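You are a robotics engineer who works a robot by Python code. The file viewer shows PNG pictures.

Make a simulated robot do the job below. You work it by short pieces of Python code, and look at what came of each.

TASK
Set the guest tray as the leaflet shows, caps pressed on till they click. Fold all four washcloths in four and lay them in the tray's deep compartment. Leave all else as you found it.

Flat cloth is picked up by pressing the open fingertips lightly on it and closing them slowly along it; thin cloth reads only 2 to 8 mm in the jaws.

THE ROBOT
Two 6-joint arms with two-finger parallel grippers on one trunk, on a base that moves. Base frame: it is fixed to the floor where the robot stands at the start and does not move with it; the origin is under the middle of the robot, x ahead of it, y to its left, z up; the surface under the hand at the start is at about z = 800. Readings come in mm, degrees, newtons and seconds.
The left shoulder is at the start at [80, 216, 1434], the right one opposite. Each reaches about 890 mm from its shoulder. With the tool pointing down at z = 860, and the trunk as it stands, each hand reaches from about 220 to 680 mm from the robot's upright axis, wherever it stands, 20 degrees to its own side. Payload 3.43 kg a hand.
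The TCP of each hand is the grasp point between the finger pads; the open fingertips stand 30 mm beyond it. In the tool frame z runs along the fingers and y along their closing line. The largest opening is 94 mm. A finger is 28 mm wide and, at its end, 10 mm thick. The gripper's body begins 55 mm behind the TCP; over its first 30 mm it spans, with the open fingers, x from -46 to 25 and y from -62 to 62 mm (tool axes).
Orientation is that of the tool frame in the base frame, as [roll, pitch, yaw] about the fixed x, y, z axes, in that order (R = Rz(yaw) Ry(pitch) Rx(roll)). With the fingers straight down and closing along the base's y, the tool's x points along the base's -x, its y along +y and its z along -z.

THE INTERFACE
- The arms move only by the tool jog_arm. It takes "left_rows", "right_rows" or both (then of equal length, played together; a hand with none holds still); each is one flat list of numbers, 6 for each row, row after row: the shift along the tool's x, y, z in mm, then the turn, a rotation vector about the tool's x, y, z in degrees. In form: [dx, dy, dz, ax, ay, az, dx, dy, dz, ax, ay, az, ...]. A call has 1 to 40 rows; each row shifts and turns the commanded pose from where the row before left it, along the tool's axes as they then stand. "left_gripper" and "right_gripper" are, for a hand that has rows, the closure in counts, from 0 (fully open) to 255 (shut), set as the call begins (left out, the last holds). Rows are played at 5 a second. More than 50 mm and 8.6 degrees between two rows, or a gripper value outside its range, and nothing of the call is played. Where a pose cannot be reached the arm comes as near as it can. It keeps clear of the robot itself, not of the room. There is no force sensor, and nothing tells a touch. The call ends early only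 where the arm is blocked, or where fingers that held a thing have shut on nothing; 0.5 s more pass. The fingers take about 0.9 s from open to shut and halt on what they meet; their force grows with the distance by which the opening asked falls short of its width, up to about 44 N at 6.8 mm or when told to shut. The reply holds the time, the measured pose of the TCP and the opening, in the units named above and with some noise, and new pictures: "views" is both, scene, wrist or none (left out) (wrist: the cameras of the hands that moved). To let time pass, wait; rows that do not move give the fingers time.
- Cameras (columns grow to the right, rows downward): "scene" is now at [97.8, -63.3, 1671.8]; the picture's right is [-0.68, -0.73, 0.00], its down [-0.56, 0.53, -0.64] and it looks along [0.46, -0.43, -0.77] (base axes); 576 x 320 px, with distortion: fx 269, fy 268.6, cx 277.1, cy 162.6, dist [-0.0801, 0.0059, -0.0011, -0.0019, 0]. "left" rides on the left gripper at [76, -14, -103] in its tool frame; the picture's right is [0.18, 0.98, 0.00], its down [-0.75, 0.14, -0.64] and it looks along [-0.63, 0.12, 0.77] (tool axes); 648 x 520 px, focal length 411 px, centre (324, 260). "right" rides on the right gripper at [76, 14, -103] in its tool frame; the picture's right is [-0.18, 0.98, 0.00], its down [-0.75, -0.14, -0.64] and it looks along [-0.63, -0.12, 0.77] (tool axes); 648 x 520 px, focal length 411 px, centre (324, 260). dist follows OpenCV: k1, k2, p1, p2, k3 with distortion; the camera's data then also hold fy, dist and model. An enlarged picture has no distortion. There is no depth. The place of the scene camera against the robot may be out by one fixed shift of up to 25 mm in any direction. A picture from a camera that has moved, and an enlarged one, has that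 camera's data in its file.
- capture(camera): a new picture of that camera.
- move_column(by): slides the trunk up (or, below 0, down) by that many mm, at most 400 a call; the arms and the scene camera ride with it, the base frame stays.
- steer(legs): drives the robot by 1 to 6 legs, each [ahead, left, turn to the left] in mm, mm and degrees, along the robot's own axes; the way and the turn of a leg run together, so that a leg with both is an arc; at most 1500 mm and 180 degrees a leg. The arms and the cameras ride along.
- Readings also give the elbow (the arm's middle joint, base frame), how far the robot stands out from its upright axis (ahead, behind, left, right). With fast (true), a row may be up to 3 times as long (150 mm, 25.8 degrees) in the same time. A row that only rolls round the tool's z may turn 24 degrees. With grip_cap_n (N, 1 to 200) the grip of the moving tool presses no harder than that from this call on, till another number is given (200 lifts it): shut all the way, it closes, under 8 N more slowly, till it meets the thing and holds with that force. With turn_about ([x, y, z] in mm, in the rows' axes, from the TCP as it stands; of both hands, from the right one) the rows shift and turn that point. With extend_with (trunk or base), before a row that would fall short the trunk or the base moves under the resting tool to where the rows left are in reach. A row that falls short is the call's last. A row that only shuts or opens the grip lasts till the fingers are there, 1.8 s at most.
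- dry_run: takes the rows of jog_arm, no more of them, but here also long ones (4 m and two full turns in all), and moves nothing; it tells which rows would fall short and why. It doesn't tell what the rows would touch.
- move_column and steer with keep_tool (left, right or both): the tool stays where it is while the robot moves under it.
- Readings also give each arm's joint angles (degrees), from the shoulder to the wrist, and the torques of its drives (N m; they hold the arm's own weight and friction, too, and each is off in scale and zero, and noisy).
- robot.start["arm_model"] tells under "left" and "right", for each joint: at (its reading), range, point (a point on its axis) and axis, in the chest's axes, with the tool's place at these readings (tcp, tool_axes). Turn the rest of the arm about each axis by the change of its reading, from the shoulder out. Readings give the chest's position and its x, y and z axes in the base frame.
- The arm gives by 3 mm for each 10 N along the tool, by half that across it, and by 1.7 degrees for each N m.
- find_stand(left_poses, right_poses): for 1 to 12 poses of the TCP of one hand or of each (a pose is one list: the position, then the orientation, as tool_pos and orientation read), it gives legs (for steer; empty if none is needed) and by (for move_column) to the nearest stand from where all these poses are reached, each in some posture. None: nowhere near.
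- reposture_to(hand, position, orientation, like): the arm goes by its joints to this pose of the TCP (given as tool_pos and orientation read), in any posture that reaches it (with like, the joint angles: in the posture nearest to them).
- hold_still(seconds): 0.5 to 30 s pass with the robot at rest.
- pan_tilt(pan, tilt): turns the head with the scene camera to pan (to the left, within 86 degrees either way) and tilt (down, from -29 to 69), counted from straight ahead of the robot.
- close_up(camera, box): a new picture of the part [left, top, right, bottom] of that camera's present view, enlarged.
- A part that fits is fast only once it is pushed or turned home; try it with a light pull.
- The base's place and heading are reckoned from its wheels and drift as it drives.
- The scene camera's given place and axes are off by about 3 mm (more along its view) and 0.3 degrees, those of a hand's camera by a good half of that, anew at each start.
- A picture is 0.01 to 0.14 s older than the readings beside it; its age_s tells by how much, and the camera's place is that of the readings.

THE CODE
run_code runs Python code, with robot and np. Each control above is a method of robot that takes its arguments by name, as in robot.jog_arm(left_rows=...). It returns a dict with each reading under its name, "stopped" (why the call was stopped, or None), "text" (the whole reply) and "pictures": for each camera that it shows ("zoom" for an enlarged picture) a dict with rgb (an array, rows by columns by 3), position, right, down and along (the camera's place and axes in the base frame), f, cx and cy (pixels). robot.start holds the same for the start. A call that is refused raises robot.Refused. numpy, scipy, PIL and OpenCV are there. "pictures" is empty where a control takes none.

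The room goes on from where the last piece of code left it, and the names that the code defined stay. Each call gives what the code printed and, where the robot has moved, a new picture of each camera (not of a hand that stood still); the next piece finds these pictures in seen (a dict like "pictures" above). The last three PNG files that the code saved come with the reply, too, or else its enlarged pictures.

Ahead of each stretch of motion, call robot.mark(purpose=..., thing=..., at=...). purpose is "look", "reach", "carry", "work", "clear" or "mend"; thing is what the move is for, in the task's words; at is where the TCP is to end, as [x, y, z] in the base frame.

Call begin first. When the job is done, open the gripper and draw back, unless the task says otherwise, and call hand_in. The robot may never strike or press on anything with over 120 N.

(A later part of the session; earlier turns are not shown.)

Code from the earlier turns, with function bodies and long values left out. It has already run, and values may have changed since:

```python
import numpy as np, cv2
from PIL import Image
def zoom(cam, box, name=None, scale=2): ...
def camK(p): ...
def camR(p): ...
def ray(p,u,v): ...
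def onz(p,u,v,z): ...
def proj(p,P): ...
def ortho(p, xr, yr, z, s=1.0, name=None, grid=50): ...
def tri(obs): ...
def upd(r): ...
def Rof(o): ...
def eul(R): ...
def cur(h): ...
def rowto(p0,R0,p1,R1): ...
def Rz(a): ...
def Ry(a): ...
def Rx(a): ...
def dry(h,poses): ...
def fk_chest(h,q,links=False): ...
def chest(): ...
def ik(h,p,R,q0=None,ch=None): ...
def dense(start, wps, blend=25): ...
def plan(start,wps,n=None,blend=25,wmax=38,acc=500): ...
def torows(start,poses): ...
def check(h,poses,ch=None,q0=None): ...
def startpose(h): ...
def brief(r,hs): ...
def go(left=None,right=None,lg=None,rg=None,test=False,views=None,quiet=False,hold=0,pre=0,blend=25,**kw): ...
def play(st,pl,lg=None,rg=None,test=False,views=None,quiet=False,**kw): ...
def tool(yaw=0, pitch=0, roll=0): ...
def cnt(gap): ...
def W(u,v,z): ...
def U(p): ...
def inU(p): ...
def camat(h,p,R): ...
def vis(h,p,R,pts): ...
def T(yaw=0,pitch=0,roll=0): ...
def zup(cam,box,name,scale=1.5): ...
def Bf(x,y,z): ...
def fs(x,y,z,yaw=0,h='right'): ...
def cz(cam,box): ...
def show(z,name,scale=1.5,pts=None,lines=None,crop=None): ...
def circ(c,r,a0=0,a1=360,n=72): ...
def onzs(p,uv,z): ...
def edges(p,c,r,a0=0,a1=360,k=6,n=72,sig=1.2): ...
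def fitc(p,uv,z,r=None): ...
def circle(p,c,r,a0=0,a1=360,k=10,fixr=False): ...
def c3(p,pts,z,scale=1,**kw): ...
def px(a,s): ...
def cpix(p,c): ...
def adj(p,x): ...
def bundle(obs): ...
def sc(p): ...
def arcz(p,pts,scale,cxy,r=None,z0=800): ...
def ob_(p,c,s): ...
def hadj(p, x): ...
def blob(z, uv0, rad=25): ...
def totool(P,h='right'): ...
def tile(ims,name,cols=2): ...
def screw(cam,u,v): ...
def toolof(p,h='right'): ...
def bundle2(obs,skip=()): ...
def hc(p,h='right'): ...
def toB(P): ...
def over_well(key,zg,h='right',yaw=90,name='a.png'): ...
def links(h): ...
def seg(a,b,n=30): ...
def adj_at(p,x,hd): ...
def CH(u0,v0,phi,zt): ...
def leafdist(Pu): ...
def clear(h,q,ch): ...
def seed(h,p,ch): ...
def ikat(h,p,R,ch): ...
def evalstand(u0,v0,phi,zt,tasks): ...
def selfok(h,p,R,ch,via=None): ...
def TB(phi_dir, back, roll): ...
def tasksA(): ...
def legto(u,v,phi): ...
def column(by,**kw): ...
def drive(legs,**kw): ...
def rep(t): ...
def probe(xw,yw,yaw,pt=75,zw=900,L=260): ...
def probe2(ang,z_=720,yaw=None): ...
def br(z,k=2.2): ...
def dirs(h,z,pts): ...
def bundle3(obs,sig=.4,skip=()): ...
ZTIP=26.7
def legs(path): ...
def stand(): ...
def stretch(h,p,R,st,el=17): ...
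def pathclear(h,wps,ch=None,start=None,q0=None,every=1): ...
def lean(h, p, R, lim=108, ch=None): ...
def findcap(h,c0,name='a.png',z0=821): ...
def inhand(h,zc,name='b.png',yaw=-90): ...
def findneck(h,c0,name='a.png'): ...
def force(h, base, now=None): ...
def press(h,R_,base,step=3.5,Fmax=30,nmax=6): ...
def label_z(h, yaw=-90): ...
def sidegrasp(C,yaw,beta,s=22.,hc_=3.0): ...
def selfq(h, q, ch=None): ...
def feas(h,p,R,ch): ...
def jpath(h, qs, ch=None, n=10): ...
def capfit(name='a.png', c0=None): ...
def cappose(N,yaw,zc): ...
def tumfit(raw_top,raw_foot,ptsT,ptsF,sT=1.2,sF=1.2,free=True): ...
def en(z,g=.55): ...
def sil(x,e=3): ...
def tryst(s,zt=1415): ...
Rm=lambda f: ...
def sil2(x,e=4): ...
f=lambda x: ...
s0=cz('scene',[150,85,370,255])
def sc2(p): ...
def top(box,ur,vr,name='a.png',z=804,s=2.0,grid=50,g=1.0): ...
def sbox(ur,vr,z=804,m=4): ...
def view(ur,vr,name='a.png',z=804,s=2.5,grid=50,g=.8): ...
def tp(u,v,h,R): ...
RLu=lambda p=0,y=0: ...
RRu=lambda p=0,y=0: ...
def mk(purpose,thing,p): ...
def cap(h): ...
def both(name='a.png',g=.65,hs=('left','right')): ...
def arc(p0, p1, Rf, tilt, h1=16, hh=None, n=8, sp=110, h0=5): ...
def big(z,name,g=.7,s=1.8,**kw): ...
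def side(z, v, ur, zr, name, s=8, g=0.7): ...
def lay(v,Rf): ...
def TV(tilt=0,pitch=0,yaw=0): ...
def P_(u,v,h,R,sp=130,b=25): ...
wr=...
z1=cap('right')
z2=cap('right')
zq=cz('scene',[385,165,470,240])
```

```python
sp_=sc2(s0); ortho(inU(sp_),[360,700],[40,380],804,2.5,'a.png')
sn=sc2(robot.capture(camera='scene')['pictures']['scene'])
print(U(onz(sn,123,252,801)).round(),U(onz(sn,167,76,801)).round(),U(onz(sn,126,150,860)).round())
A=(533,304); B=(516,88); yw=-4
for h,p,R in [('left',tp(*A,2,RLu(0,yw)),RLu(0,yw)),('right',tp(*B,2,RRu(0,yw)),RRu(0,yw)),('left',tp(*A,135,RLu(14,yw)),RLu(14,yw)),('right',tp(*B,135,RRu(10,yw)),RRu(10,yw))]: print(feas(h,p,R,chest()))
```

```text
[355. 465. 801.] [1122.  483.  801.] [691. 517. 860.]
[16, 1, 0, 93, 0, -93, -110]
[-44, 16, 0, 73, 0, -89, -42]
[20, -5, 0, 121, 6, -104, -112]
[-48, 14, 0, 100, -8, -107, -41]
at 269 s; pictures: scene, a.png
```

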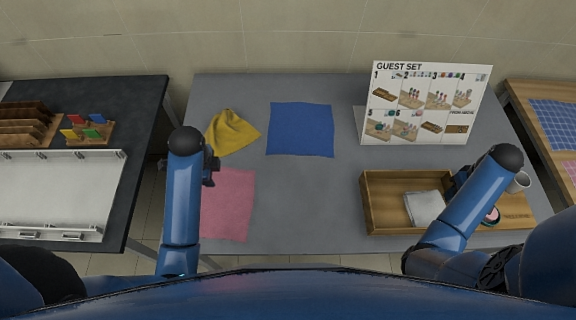

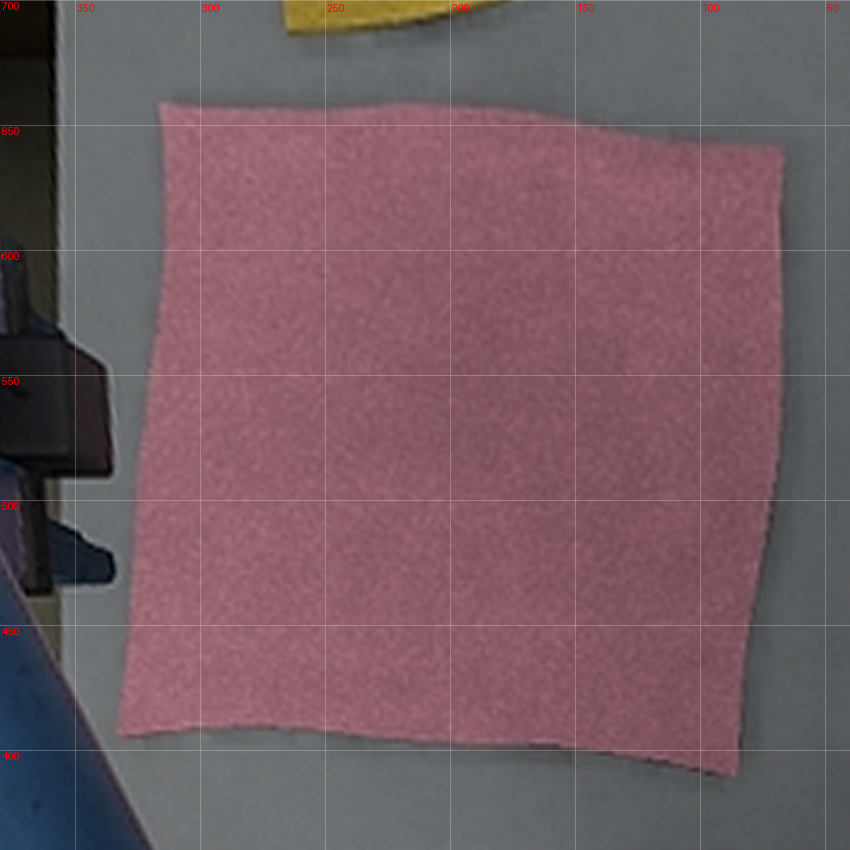

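```python
A=(533,301); B=(516.5,90)
mk('reach','pink washcloth',tp(*B,2,RRu(0,yw)))
wl=[P_(536,295,50,RLu(2,yw),200,25),P_(*A,2,RLu(0,yw),60)]
wr=[P_(520,-280,105,T(35,0),230,60),P_(517,75,55,RRu(0,yw),230,30),P_(*B,2,RRu(0,yw),70)]
go(left=wl,right=wr,test=True)
go(left=wl,right=wr,lg=cnt(40),rg=cnt(40))
Z=both('b.png')
def hview(Z,ur,vr,name,z=805,s=2.2):
    ims=[]
    for z_ in Z:
        q=dict(z_); q['rgb']=en(z_,.7); ortho(inU(q),ur,vr,z,s,'t.png'); ims.append(np.array(Image.open('t.png')))
    Image.fromarray(np.hstack(ims)).save(name)
hview(Z,[370,680],[40,350],'a.png',s=2)
```

```text
left: err 0.0 qmin [  -2.   -1.    0.   93.   -0. -106. -110.] qmax [ 16.   0.   0. 114.   1. -93. -88.] elbow min z [ 267.  137. 1052.]
right: err 0.0 qmin [ -44.   -3.    0.   72.    0. -112.  -47.] qmax [ 44.  17.   0. 114.   0. -89. -40.] elbow min z [ 136. -278. 1051.]
19 rows; every row is in reach
t=273.4 stopped=None
 left: [596.1, 136.2, 832.9] [179.9, 0.1, 69.3] gap 39.7 q [15.7, 0.4, 0.0, 93.4, 0.1, -93.8, -110.0]
   tq [-2.49, 8.94, 0.16, 3.28, -0.01, -0.05, 0.0] err [-0.7  0.   2.7] [-0.1 -0.1 -0.1]
 right: [520.3, -60.7, 832.7] [-179.9, 0.0, -111.0] gap 39.7 q [-44.1, 16.7, 0.0, 72.5, -0.1, -89.2, -41.3]
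   tq [-1.0, 14.17, -0.33, 4.28, 0.3, 0.11, 0.15] err [-0.4  0.6  2.5] [-0.  -0.1 -0.4]
 left joints allow a turn about the tool's z of: [60.0, -280.0]
 right joints allow a turn about the tool's z of: [210.0, -130.0]
 chest [99.1, -43.6, 1415.2]
at 273 s; pictures: scene, right, left, b.png, t.png, a.png
```

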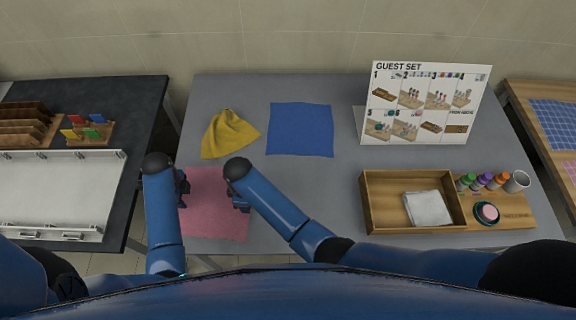

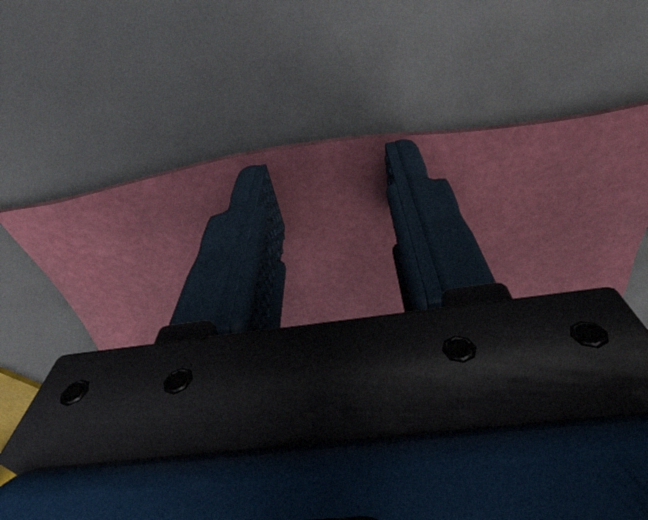

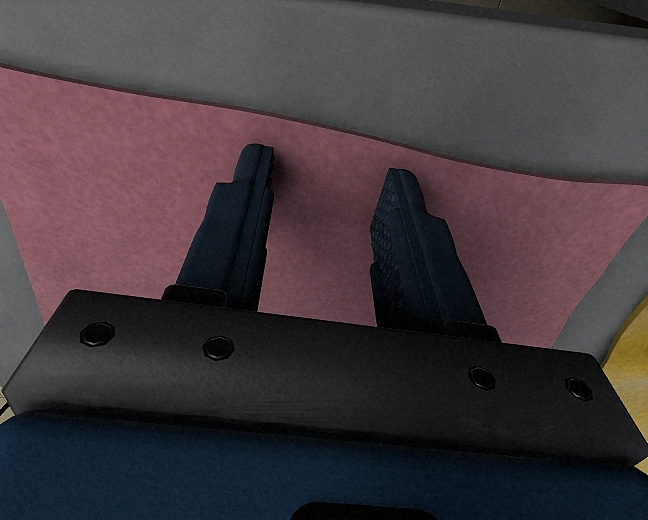

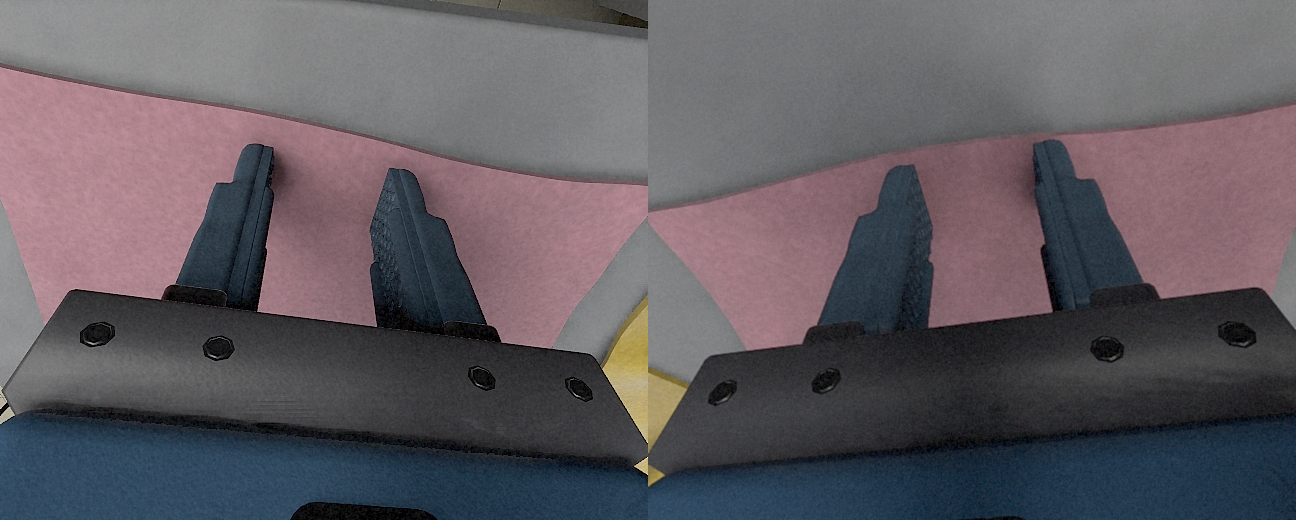

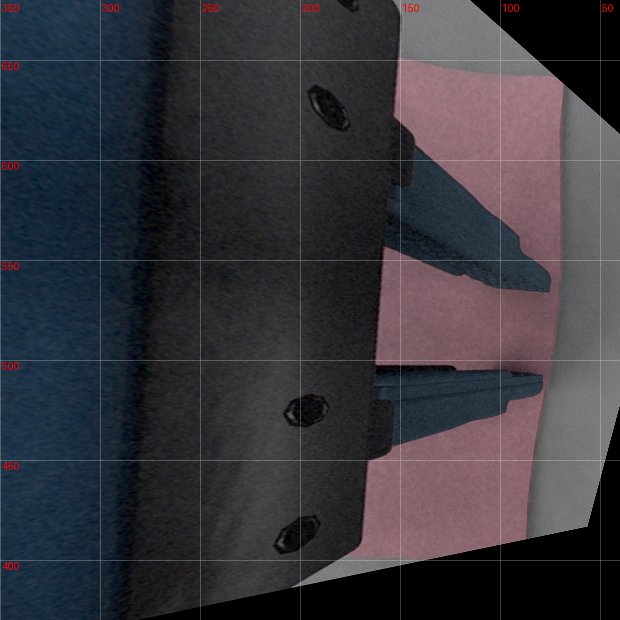

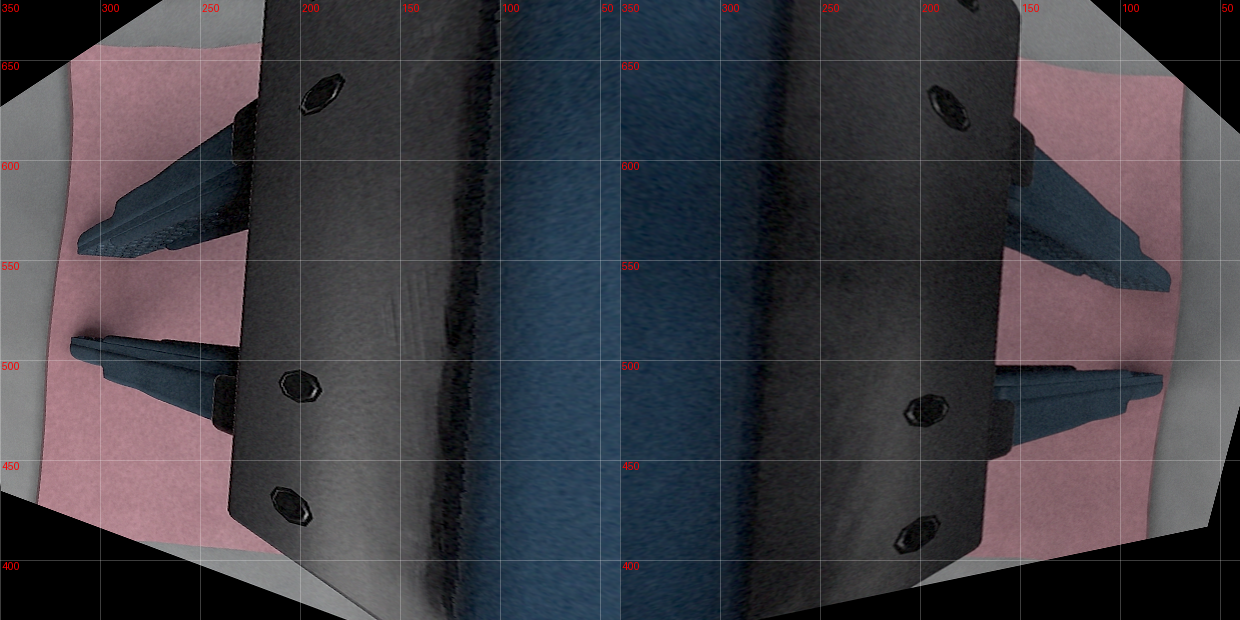

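```python
mk('work','pink washcloth',tp(610,-176,9,RRu(-12)))
go(left=[],right=[],lg=255,rg=255,grip_cap_n=7.5)
Z=both('b.png')
def pair(u,v,h,pit,yaw,half,sp=130,b=25):
    d=np.array([-np.sin(np.radians(yaw)),np.cos(np.radians(yaw))])*half; c=np.array([u,v])
    return P_(*(c+d),h,RLu(pit,yaw),sp,b),P_(*(c-d),h,RRu(pit,yaw),sp,b)
def pairs(L,half):
    o=[pair(*x[:5],half,*x[5:]) for x in L]; return [a for a,b in o],[b for a,b in o]
def go2(wl,wr,test=False,pre=0,n=None,**kw):
    # both hands in step: the second hand keeps the first one's timing
    st={'left':startpose('left'),'right':startpose('right')}
    ml=(st['left'][0]+st['right'][0])/2
    s,P,sl,v=dense(st['left'],wl); s2,P2,sl2,v2=dense(st['right'],wr)
    pl=plan(st['left'],wl,n=n); ss=[]; k=0
    for p,R in pl:
        j=k+int(np.argmin(np.linalg.norm(P[k:k+200]-p,axis=1)+1e-4*np.arange(len(P[k:k+200])))); k=j
        a=min(j,len(P)-2); t=np.clip((p-P[a])@(P[a+1]-P[a])/max(np.sum((P[a+1]-P[a])**2),1e-12),-1,1); ss.append(np.clip(s[a]+t*(s[a+1]-s[a]),0,s[-1]))
    ss[-1]=s[-1]
    pr=[(np.array([np.interp(x,s2,P2[:,k]) for k in range(3)]),sl2(x).as_matrix()) for x in ss]
    PL_={'left':[st['left']]*pre+pl,'right':[st['right']]*pre+pr}
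    if test:
        D=[np.linalg.norm(a[0]+a[1][:,2]*ZTIP-b[0]-b[1][:,2]*ZTIP) for a,b in zip(pl,pr)]; print('spacing',min(D),max(D))
    return play(st,PL_,test=test,**kw)
half=np.hypot(A[0]-B[0],A[1]-B[1])/2; c=(np.array(A)+B)/2; y0=-np.degrees(np.arctan2(A[0]-B[0],A[1]-B[1]))
wl,wr=pairs([(*c,40,2,y0,100,15),(c[0]-8,c[1]-10,140,12,y0,150,35),(478,-70,138,14,0,190,35),(548,-70,62,2,0,110,30),(608,-70,8,-12,0,80)],half)
go2(wl,wr,test=True)
```

```text
t=276.3 stopped=None
 left: [596.5, 136.1, 832.9] [179.7, -0.2, 69.4] gap 4.2 q [15.5, 0.2, 0.0, 93.7, -0.1, -93.6, -109.8]
   tq [-1.33, 6.83, -0.12, 3.86, -0.1, -0.25, -0.1] err [-0.3 -0.1  2.7] [ 0.1 -0.4 -0. ]
 right: [520.8, -60.6, 832.8] [180.0, 0.2, -110.6] gap 4.2 q [-43.9, 16.6, 0.0, 72.7, 0.2, -89.2, -41.8]
   tq [-0.14, 13.61, -0.22, 4.37, 0.17, -0.3, 0.11] err [0.1 0.7 2.6] [ 0.2 -0.1  0. ]
 left joints allow a turn about the tool's z of: [60.0, -280.0]
 right joints allow a turn about the tool's z of: [210.0, -130.0]
 chest [99.8, -43.4, 1414.9]
spacing 211.48308029321402 211.67576461797975
left: err 0.0 qmin [ -33.  -11.    0.   60.   -7. -106. -111.] qmax [ 17.  25.   0. 129.   4. -95. -59.] elbow min z [ 237.  142. 1051.]
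right: err 0.0 qmin [ -48.  -14.    0.   69.  -10. -108.  -84.] qmax [ -6.  19.   0. 131.   1. -91. -40.] elbow min z [ 110. -272. 1051.]
23 rows; every row is in reach
at 276 s; pictures: scene, right, left, b.png
```

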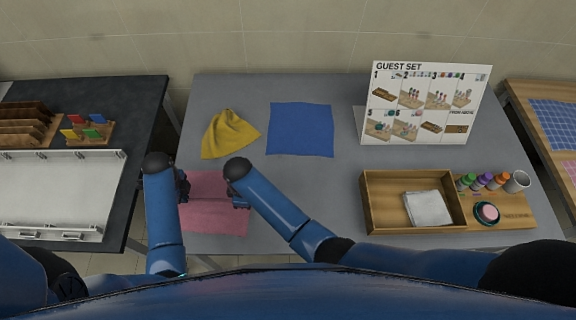

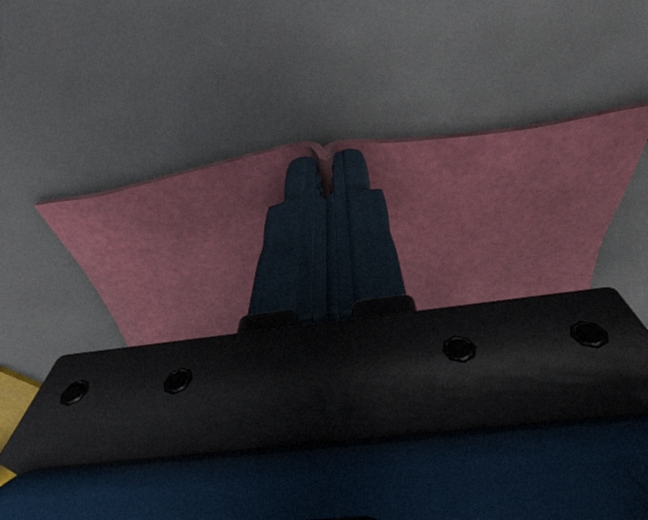

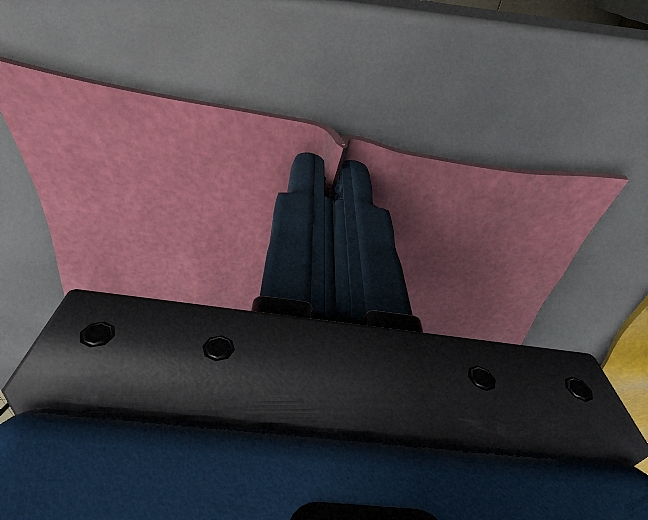

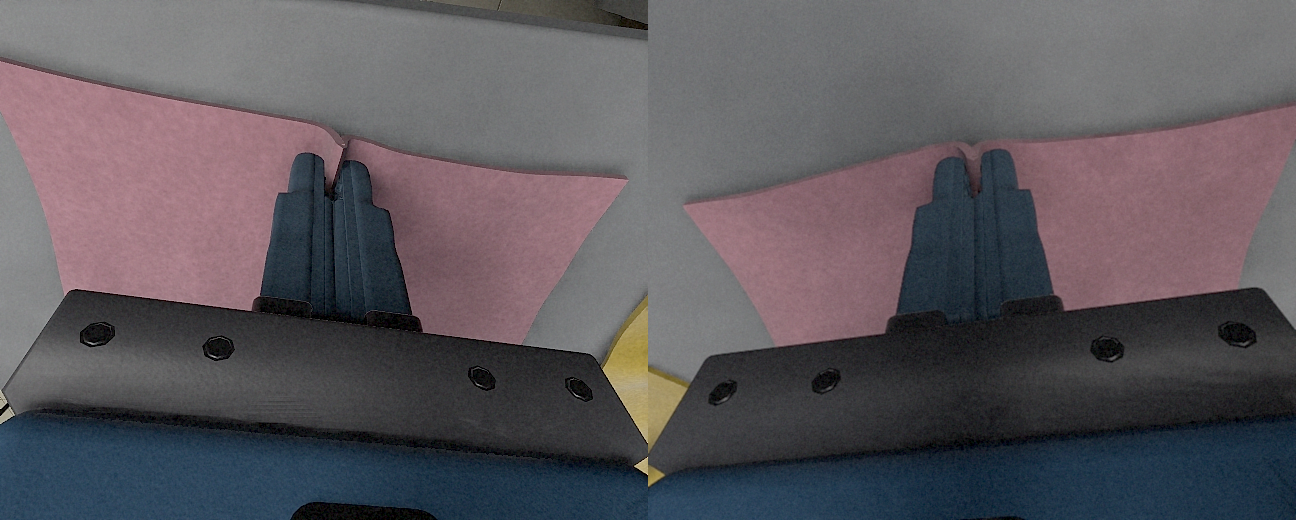

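```python
go2(wl,wr,pre=1,lg=255,rg=255,grip_cap_n=16)
Z=both('b.png'); pw=view([420,700],[-240,100])
```

```text
t=281.6 stopped=None
 left: [597.1, -140.9, 835.8] [-168.1, -0.1, 73.6] gap 4.2 q [-20.0, 24.3, 0.0, 60.8, 4.0, -96.4, -70.0]
   tq [-1.1, 19.07, 0.06, 4.91, -0.26, -0.13, -0.02] err [-1.1  0.1  0.2] [ 0.1 -0.1  0.2]
 right: [537.0, -342.8, 835.8] [167.9, 0.1, -106.7] gap 4.2 q [-6.2, 19.0, 0.0, 69.1, 1.5, -100.0, -83.4]
   tq [0.28, 18.81, -0.2, 6.04, -0.06, 0.07, 0.14] err [-0.7  1.   0.2] [ 0.1  0.1 -0.1]
 left joints allow a turn about the tool's z of: [100.0, -240.0]
 right joints allow a turn about the tool's z of: [250.0, -80.0]
 chest [100.5, -42.9, 1415.0]
at 282 s; pictures: scene, right, left, b.png, a.png
```

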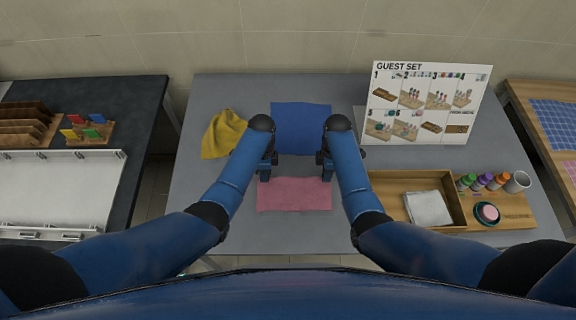

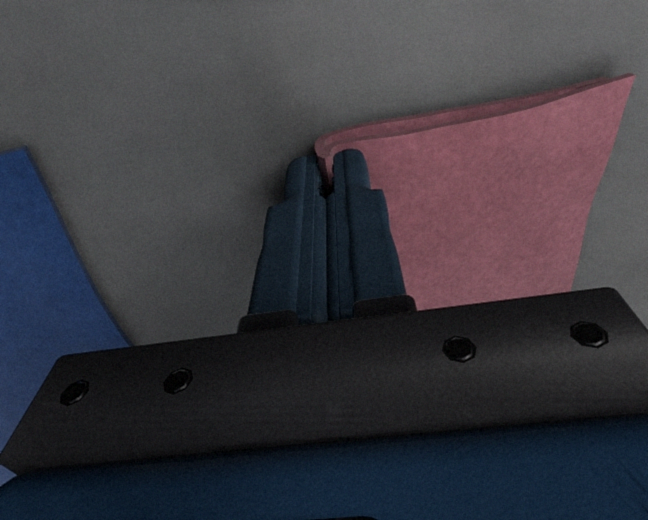

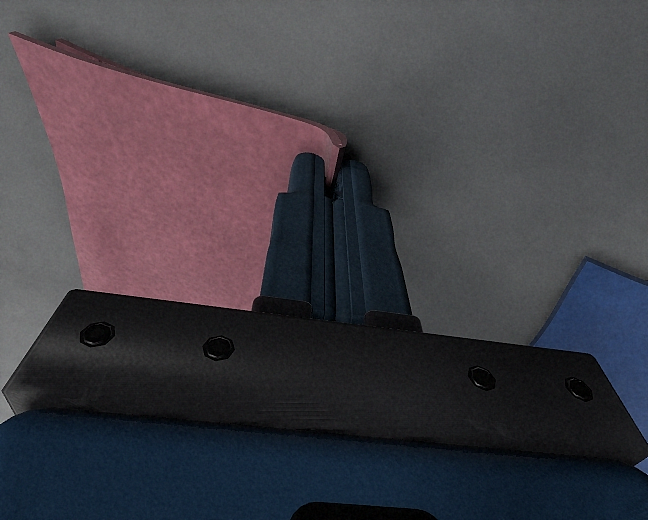

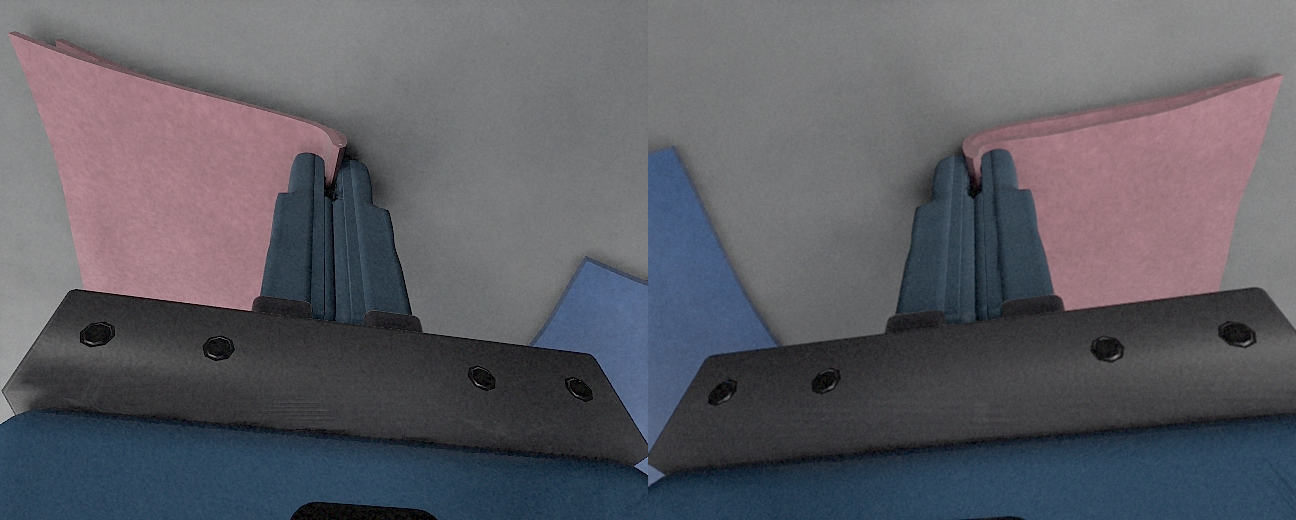

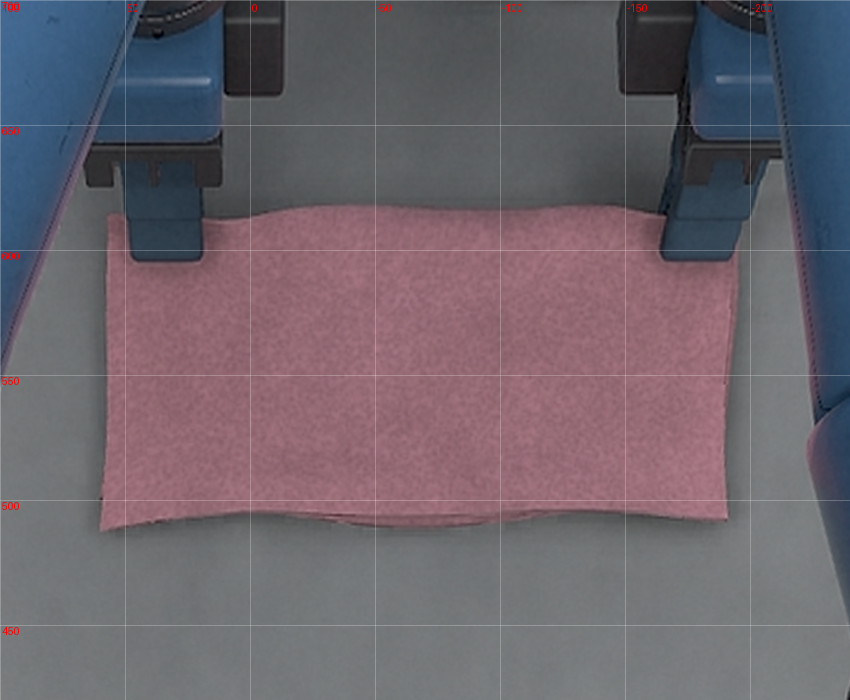

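```python
C=(555,-66); R0=TV(0,0,-0.5); vl,vr=-70+half,-70-half
mk('reach','pink washcloth',tp(*C,5,R0))
wl=[P_(612,vl,13,RLu(-11),25,2),P_(614,vl+4,55,RLu(-4),120,20),P_(600,200,120,RLu(8),200)]
wr=[P_(612,vr,13,RRu(-11),25,2),P_(612,vr+2,55,RRu(-4),120,20),P_(560,-80,50,T(8),200,20),P_(*C,24,R0,90,8),P_(*C,5,R0,50)]
def merge(wl,wr,**kw):
    # each hand at its own pace; the earlier one then waits
    st={'left':startpose('left'),'right':startpose('right')}; pre=kw.pop('pre',0)
    pl={'left':plan(st['left'],wl),'right':plan(st['right'],wr)}; N=max(map(len,pl.values()))
    pl={h:[st[h]]*pre+x+[x[-1]]*(N-len(x)) for h,x in pl.items()}
    return play(st,pl,**kw)
merge(wl,wr,test=True)
merge(wl,wr,lg=cnt(40),rg=cnt(44),pre=1)
z1=cap('right'); q=dict(z1); q['rgb']=en(z1,.7); ortho(inU(q),[470,660],[-240,100],808,2.5,'b.png'); pw=view([440,680],[-240,100])
```

```text
left: err 0.0 qmin [ -20.    6.    0.   61.   -1. -105.  -89.] qmax [ -1.  24.   0. 107.   4. -96. -70.] elbow min z [ 309.  120. 1059.]
right: err 0.0 qmin [ -24.    7.    0.   70.    0. -103.  -84.] qmax [ -6.  19.   0.  94.   1. -93.  24.] elbow min z [ 196. -263. 1060.]
19 rows; every row is in reach
t=286.8 stopped=None
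 left: [627.4, 21.8, 948.0] [172.3, -0.1, 73.5] gap 40.3 q [-0.8, 5.9, 0.0, 107.5, -0.2, -105.8, -89.4]
   tq [-1.46, 13.9, 0.35, 5.09, -0.14, 0.04, -0.06] err [-1.2  0.5  0.1] [0.2 0.3 0.1]
 right: [512.7, -220.8, 835.2] [-179.8, -0.1, 162.6] gap 44.2 q [-23.8, 7.1, 0.0, 86.0, -0.1, -93.3, 24.8]
   tq [0.01, 12.84, -0.22, 5.42, -0.02, 0.36, 0.1] err [-0.3  1.   2. ] [-0.2  0.2 -0.3]
 left joints allow a turn about the tool's z of: [80.0, -260.0]
 right joints allow a turn about the tool's z of: [140.0, -190.0]
 chest [99.9, -42.7, 1415.0]
at 287 s; pictures: scene, right, left, b.png, a.png
```

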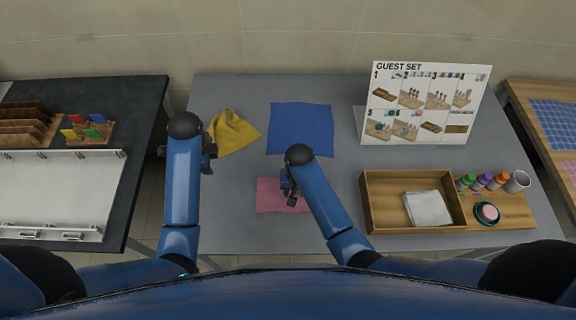

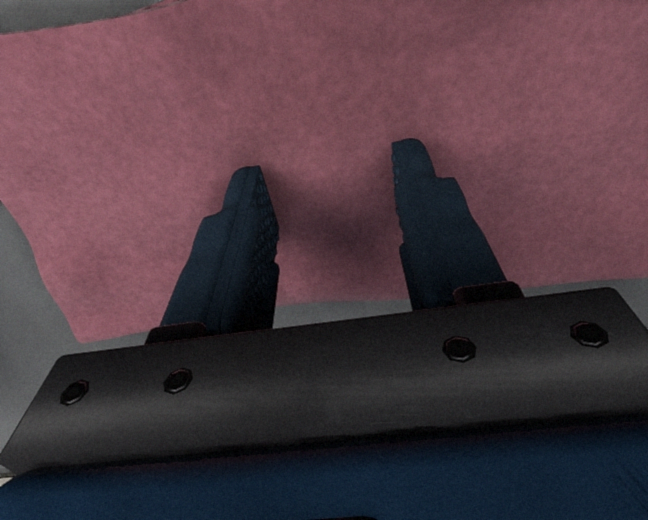

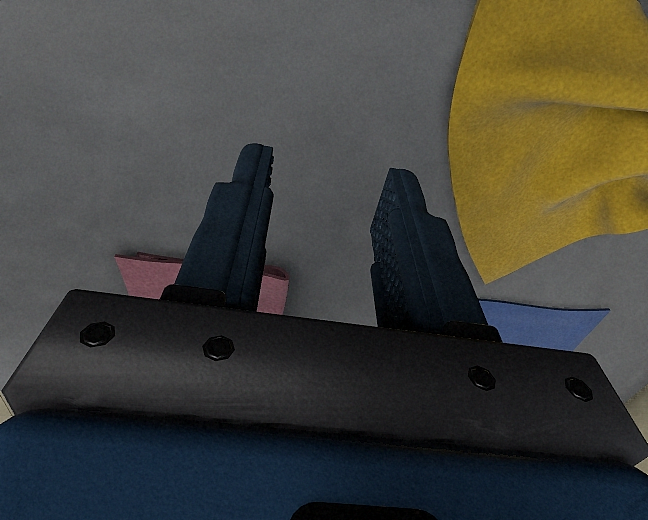

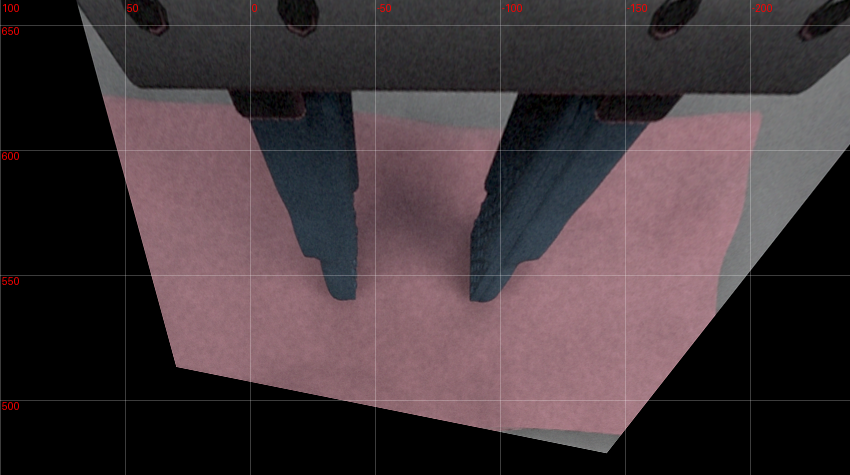

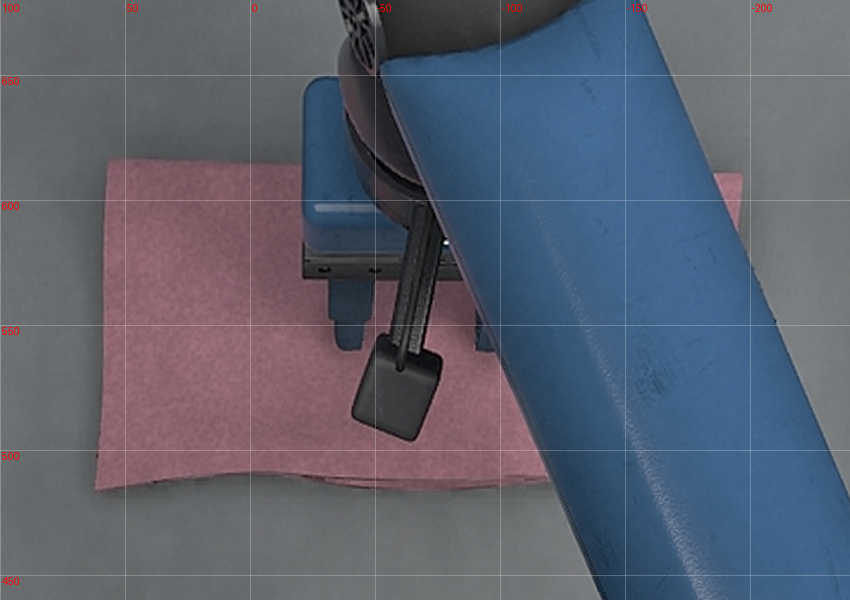

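```python
mk('work','pink washcloth',tp(550,-75,135,R0))
go(right=[],rg=255,grip_cap_n=7.5)
z2=cap('right'); big(z2,'b.png',.6,1.5); pw=view([440,680],[-240,100])
wr=[P_(555,-66,40,R0,90,15),P_(548,-72,138,TV(0,6),140,30),P_(505,-195,133,TV(4,8),140,40),P_(494,-296,106,TV(12,4),110),P_(494,-400,108,TV(14,3),100),P_(495,-470,100,TV(12,0),90),P_(497,-545,52,TV(0,0),70)]
go(right=wr,test=True)
```

```text
t=289.7 stopped=None
 right: [512.8, -220.9, 835.1] [179.8, 0.3, 163.0] gap 12.2 q [-23.7, 6.8, 0.0, 86.3, 0.0, -92.8, 24.3]
   tq [0.42, 10.6, -0.08, 4.38, 0.0, 0.03, 0.07] err [-0.2  0.9  1.9] [ 0.1 -0.3  0.1]
 right joints allow a turn about the tool's z of: [140.0, -190.0]
 chest [99.8, -42.6, 1415.0]
right: err 4.6 qmin [ -24.   -8.    0.   85.   -2. -115.  -46.] qmax [ 46.  14.   0. 125.  14. -95.  24.] elbow min z [ 116. -272. 1051.]
31 rows; right hand would fall short: row 21 (row 21: joint 5 at its end (1 is at the shoulder); short by 19.0 mm and 1.0 degrees; another posture of the arm reaches the last pose; with extend_with the robot looks for a place from which the rows are in reach)
at 290 s; pictures: scene, right, b.png, a.png
```

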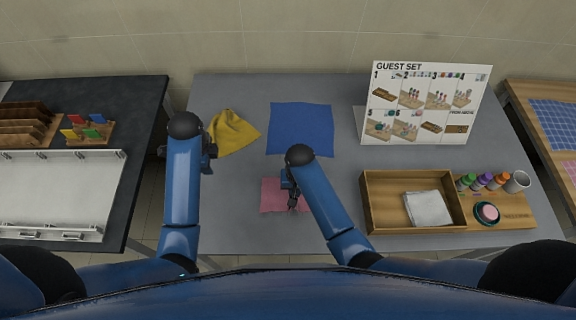

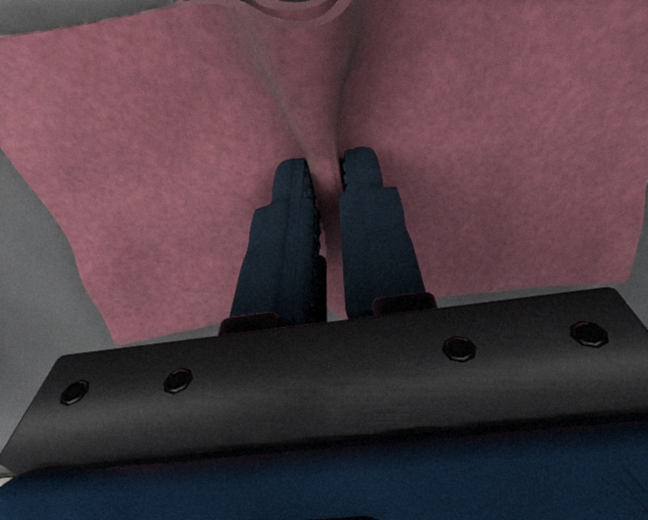

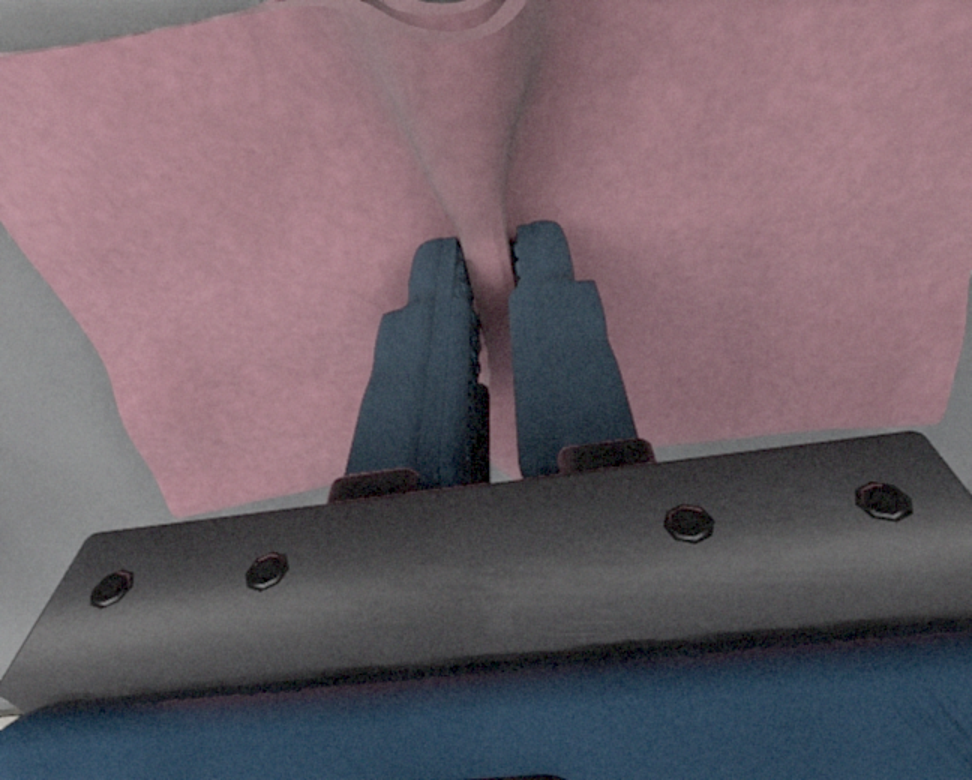

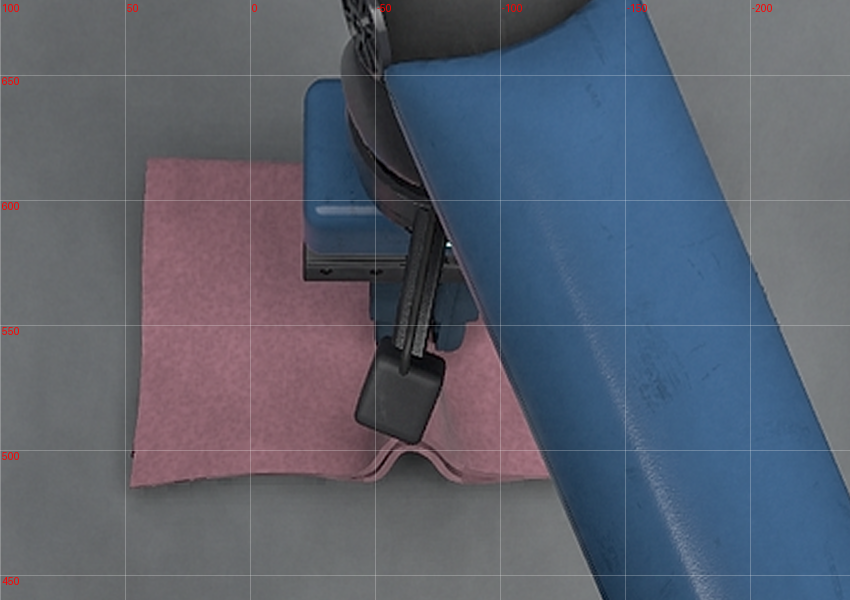

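```python
wr=[P_(555,-66,40,R0,90,15),P_(548,-72,138,TV(0,7),140,30),P_(505,-195,133,TV(4,9),140,40),P_(494,-296,106,TV(10,5),110),P_(494,-400,108,TV(7,6),100),P_(495,-470,100,TV(5,3),90),P_(497,-545,52,TV(0,0),70)]
def safe(**kw):
    a={h:kw[h] for h in ('left','right') if h in kw}; st={h:startpose(h) for h in a}
    for h in a:
        rows=torows(st[h],plan(st[h],a[h])); t=robot.dry_run(**{h+'_rows':[float(x) for r in rows[:40] for x in r]})['text']
        if 'every row is in reach' not in t: print(t); return False
    return True
if safe(right=wr):
    mk('carry','pink washcloth',wr[-1][0])
    go(right=wr,rg=255,grip_cap_n=20,pre=2)
    z1=cap('right'); big(z1,'b.png',.6,1.5); zq=cz('scene',[385,165,470,240]); big(zq,'a.png',.7,2)
```

```text
t=296.7 stopped=None
 right: [319.7, -663.9, 879.3] [179.9, -0.3, 163.4] gap 7.7 q [46.2, 13.8, 0.0, 85.1, -0.1, -99.2, -46.0]
   tq [-0.15, 18.14, -0.2, 6.88, -0.13, 0.12, 0.13] err [-0.9  0.4 -0.9] [ 0.2  0.3 -0. ]
 right joints allow a turn about the tool's z of: [210.0, -120.0]
 chest [100.8, -43.3, 1414.9]
at 297 s; pictures: scene, right, b.png, a.png
```

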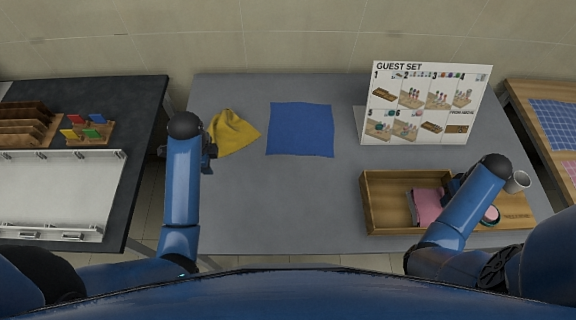

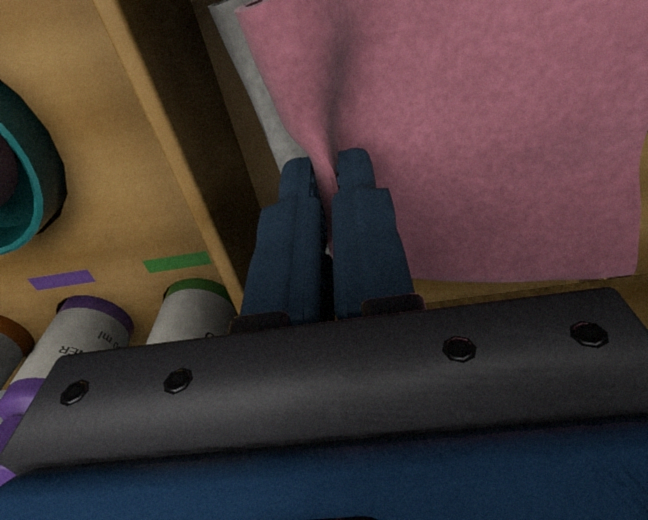

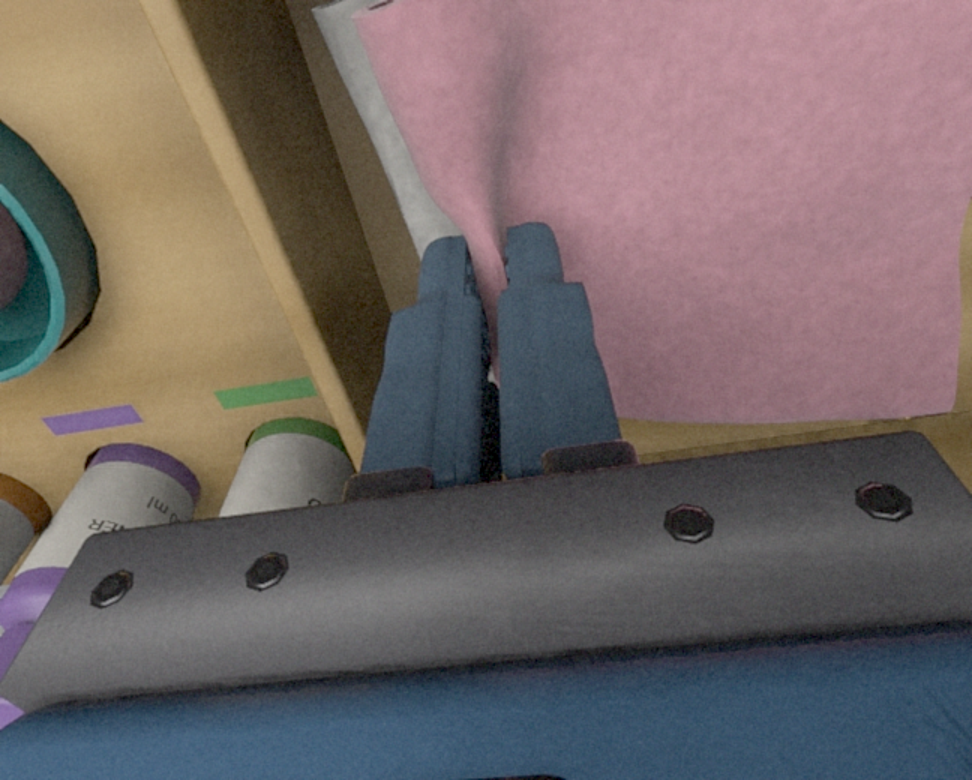

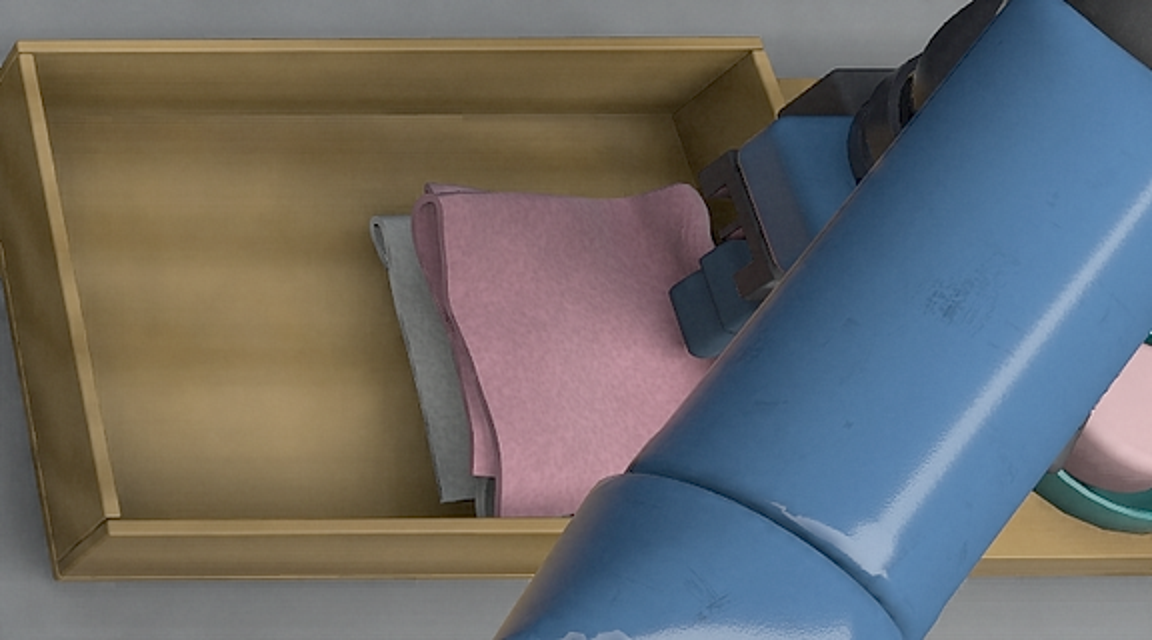

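```python
zq=cz('scene',[396,186,444,232]); big(zq,'a.png',.6,2)
zq=hc(cz('right',[180,0,340,128])); big(zq,'b.png',.55,1.5)
zq=hc(cz('right',[448,0,648,300])); big(zq,'c.png',.55,1.5)
```

```text
at 297 s; pictures: a.png, b.png, c.png
```

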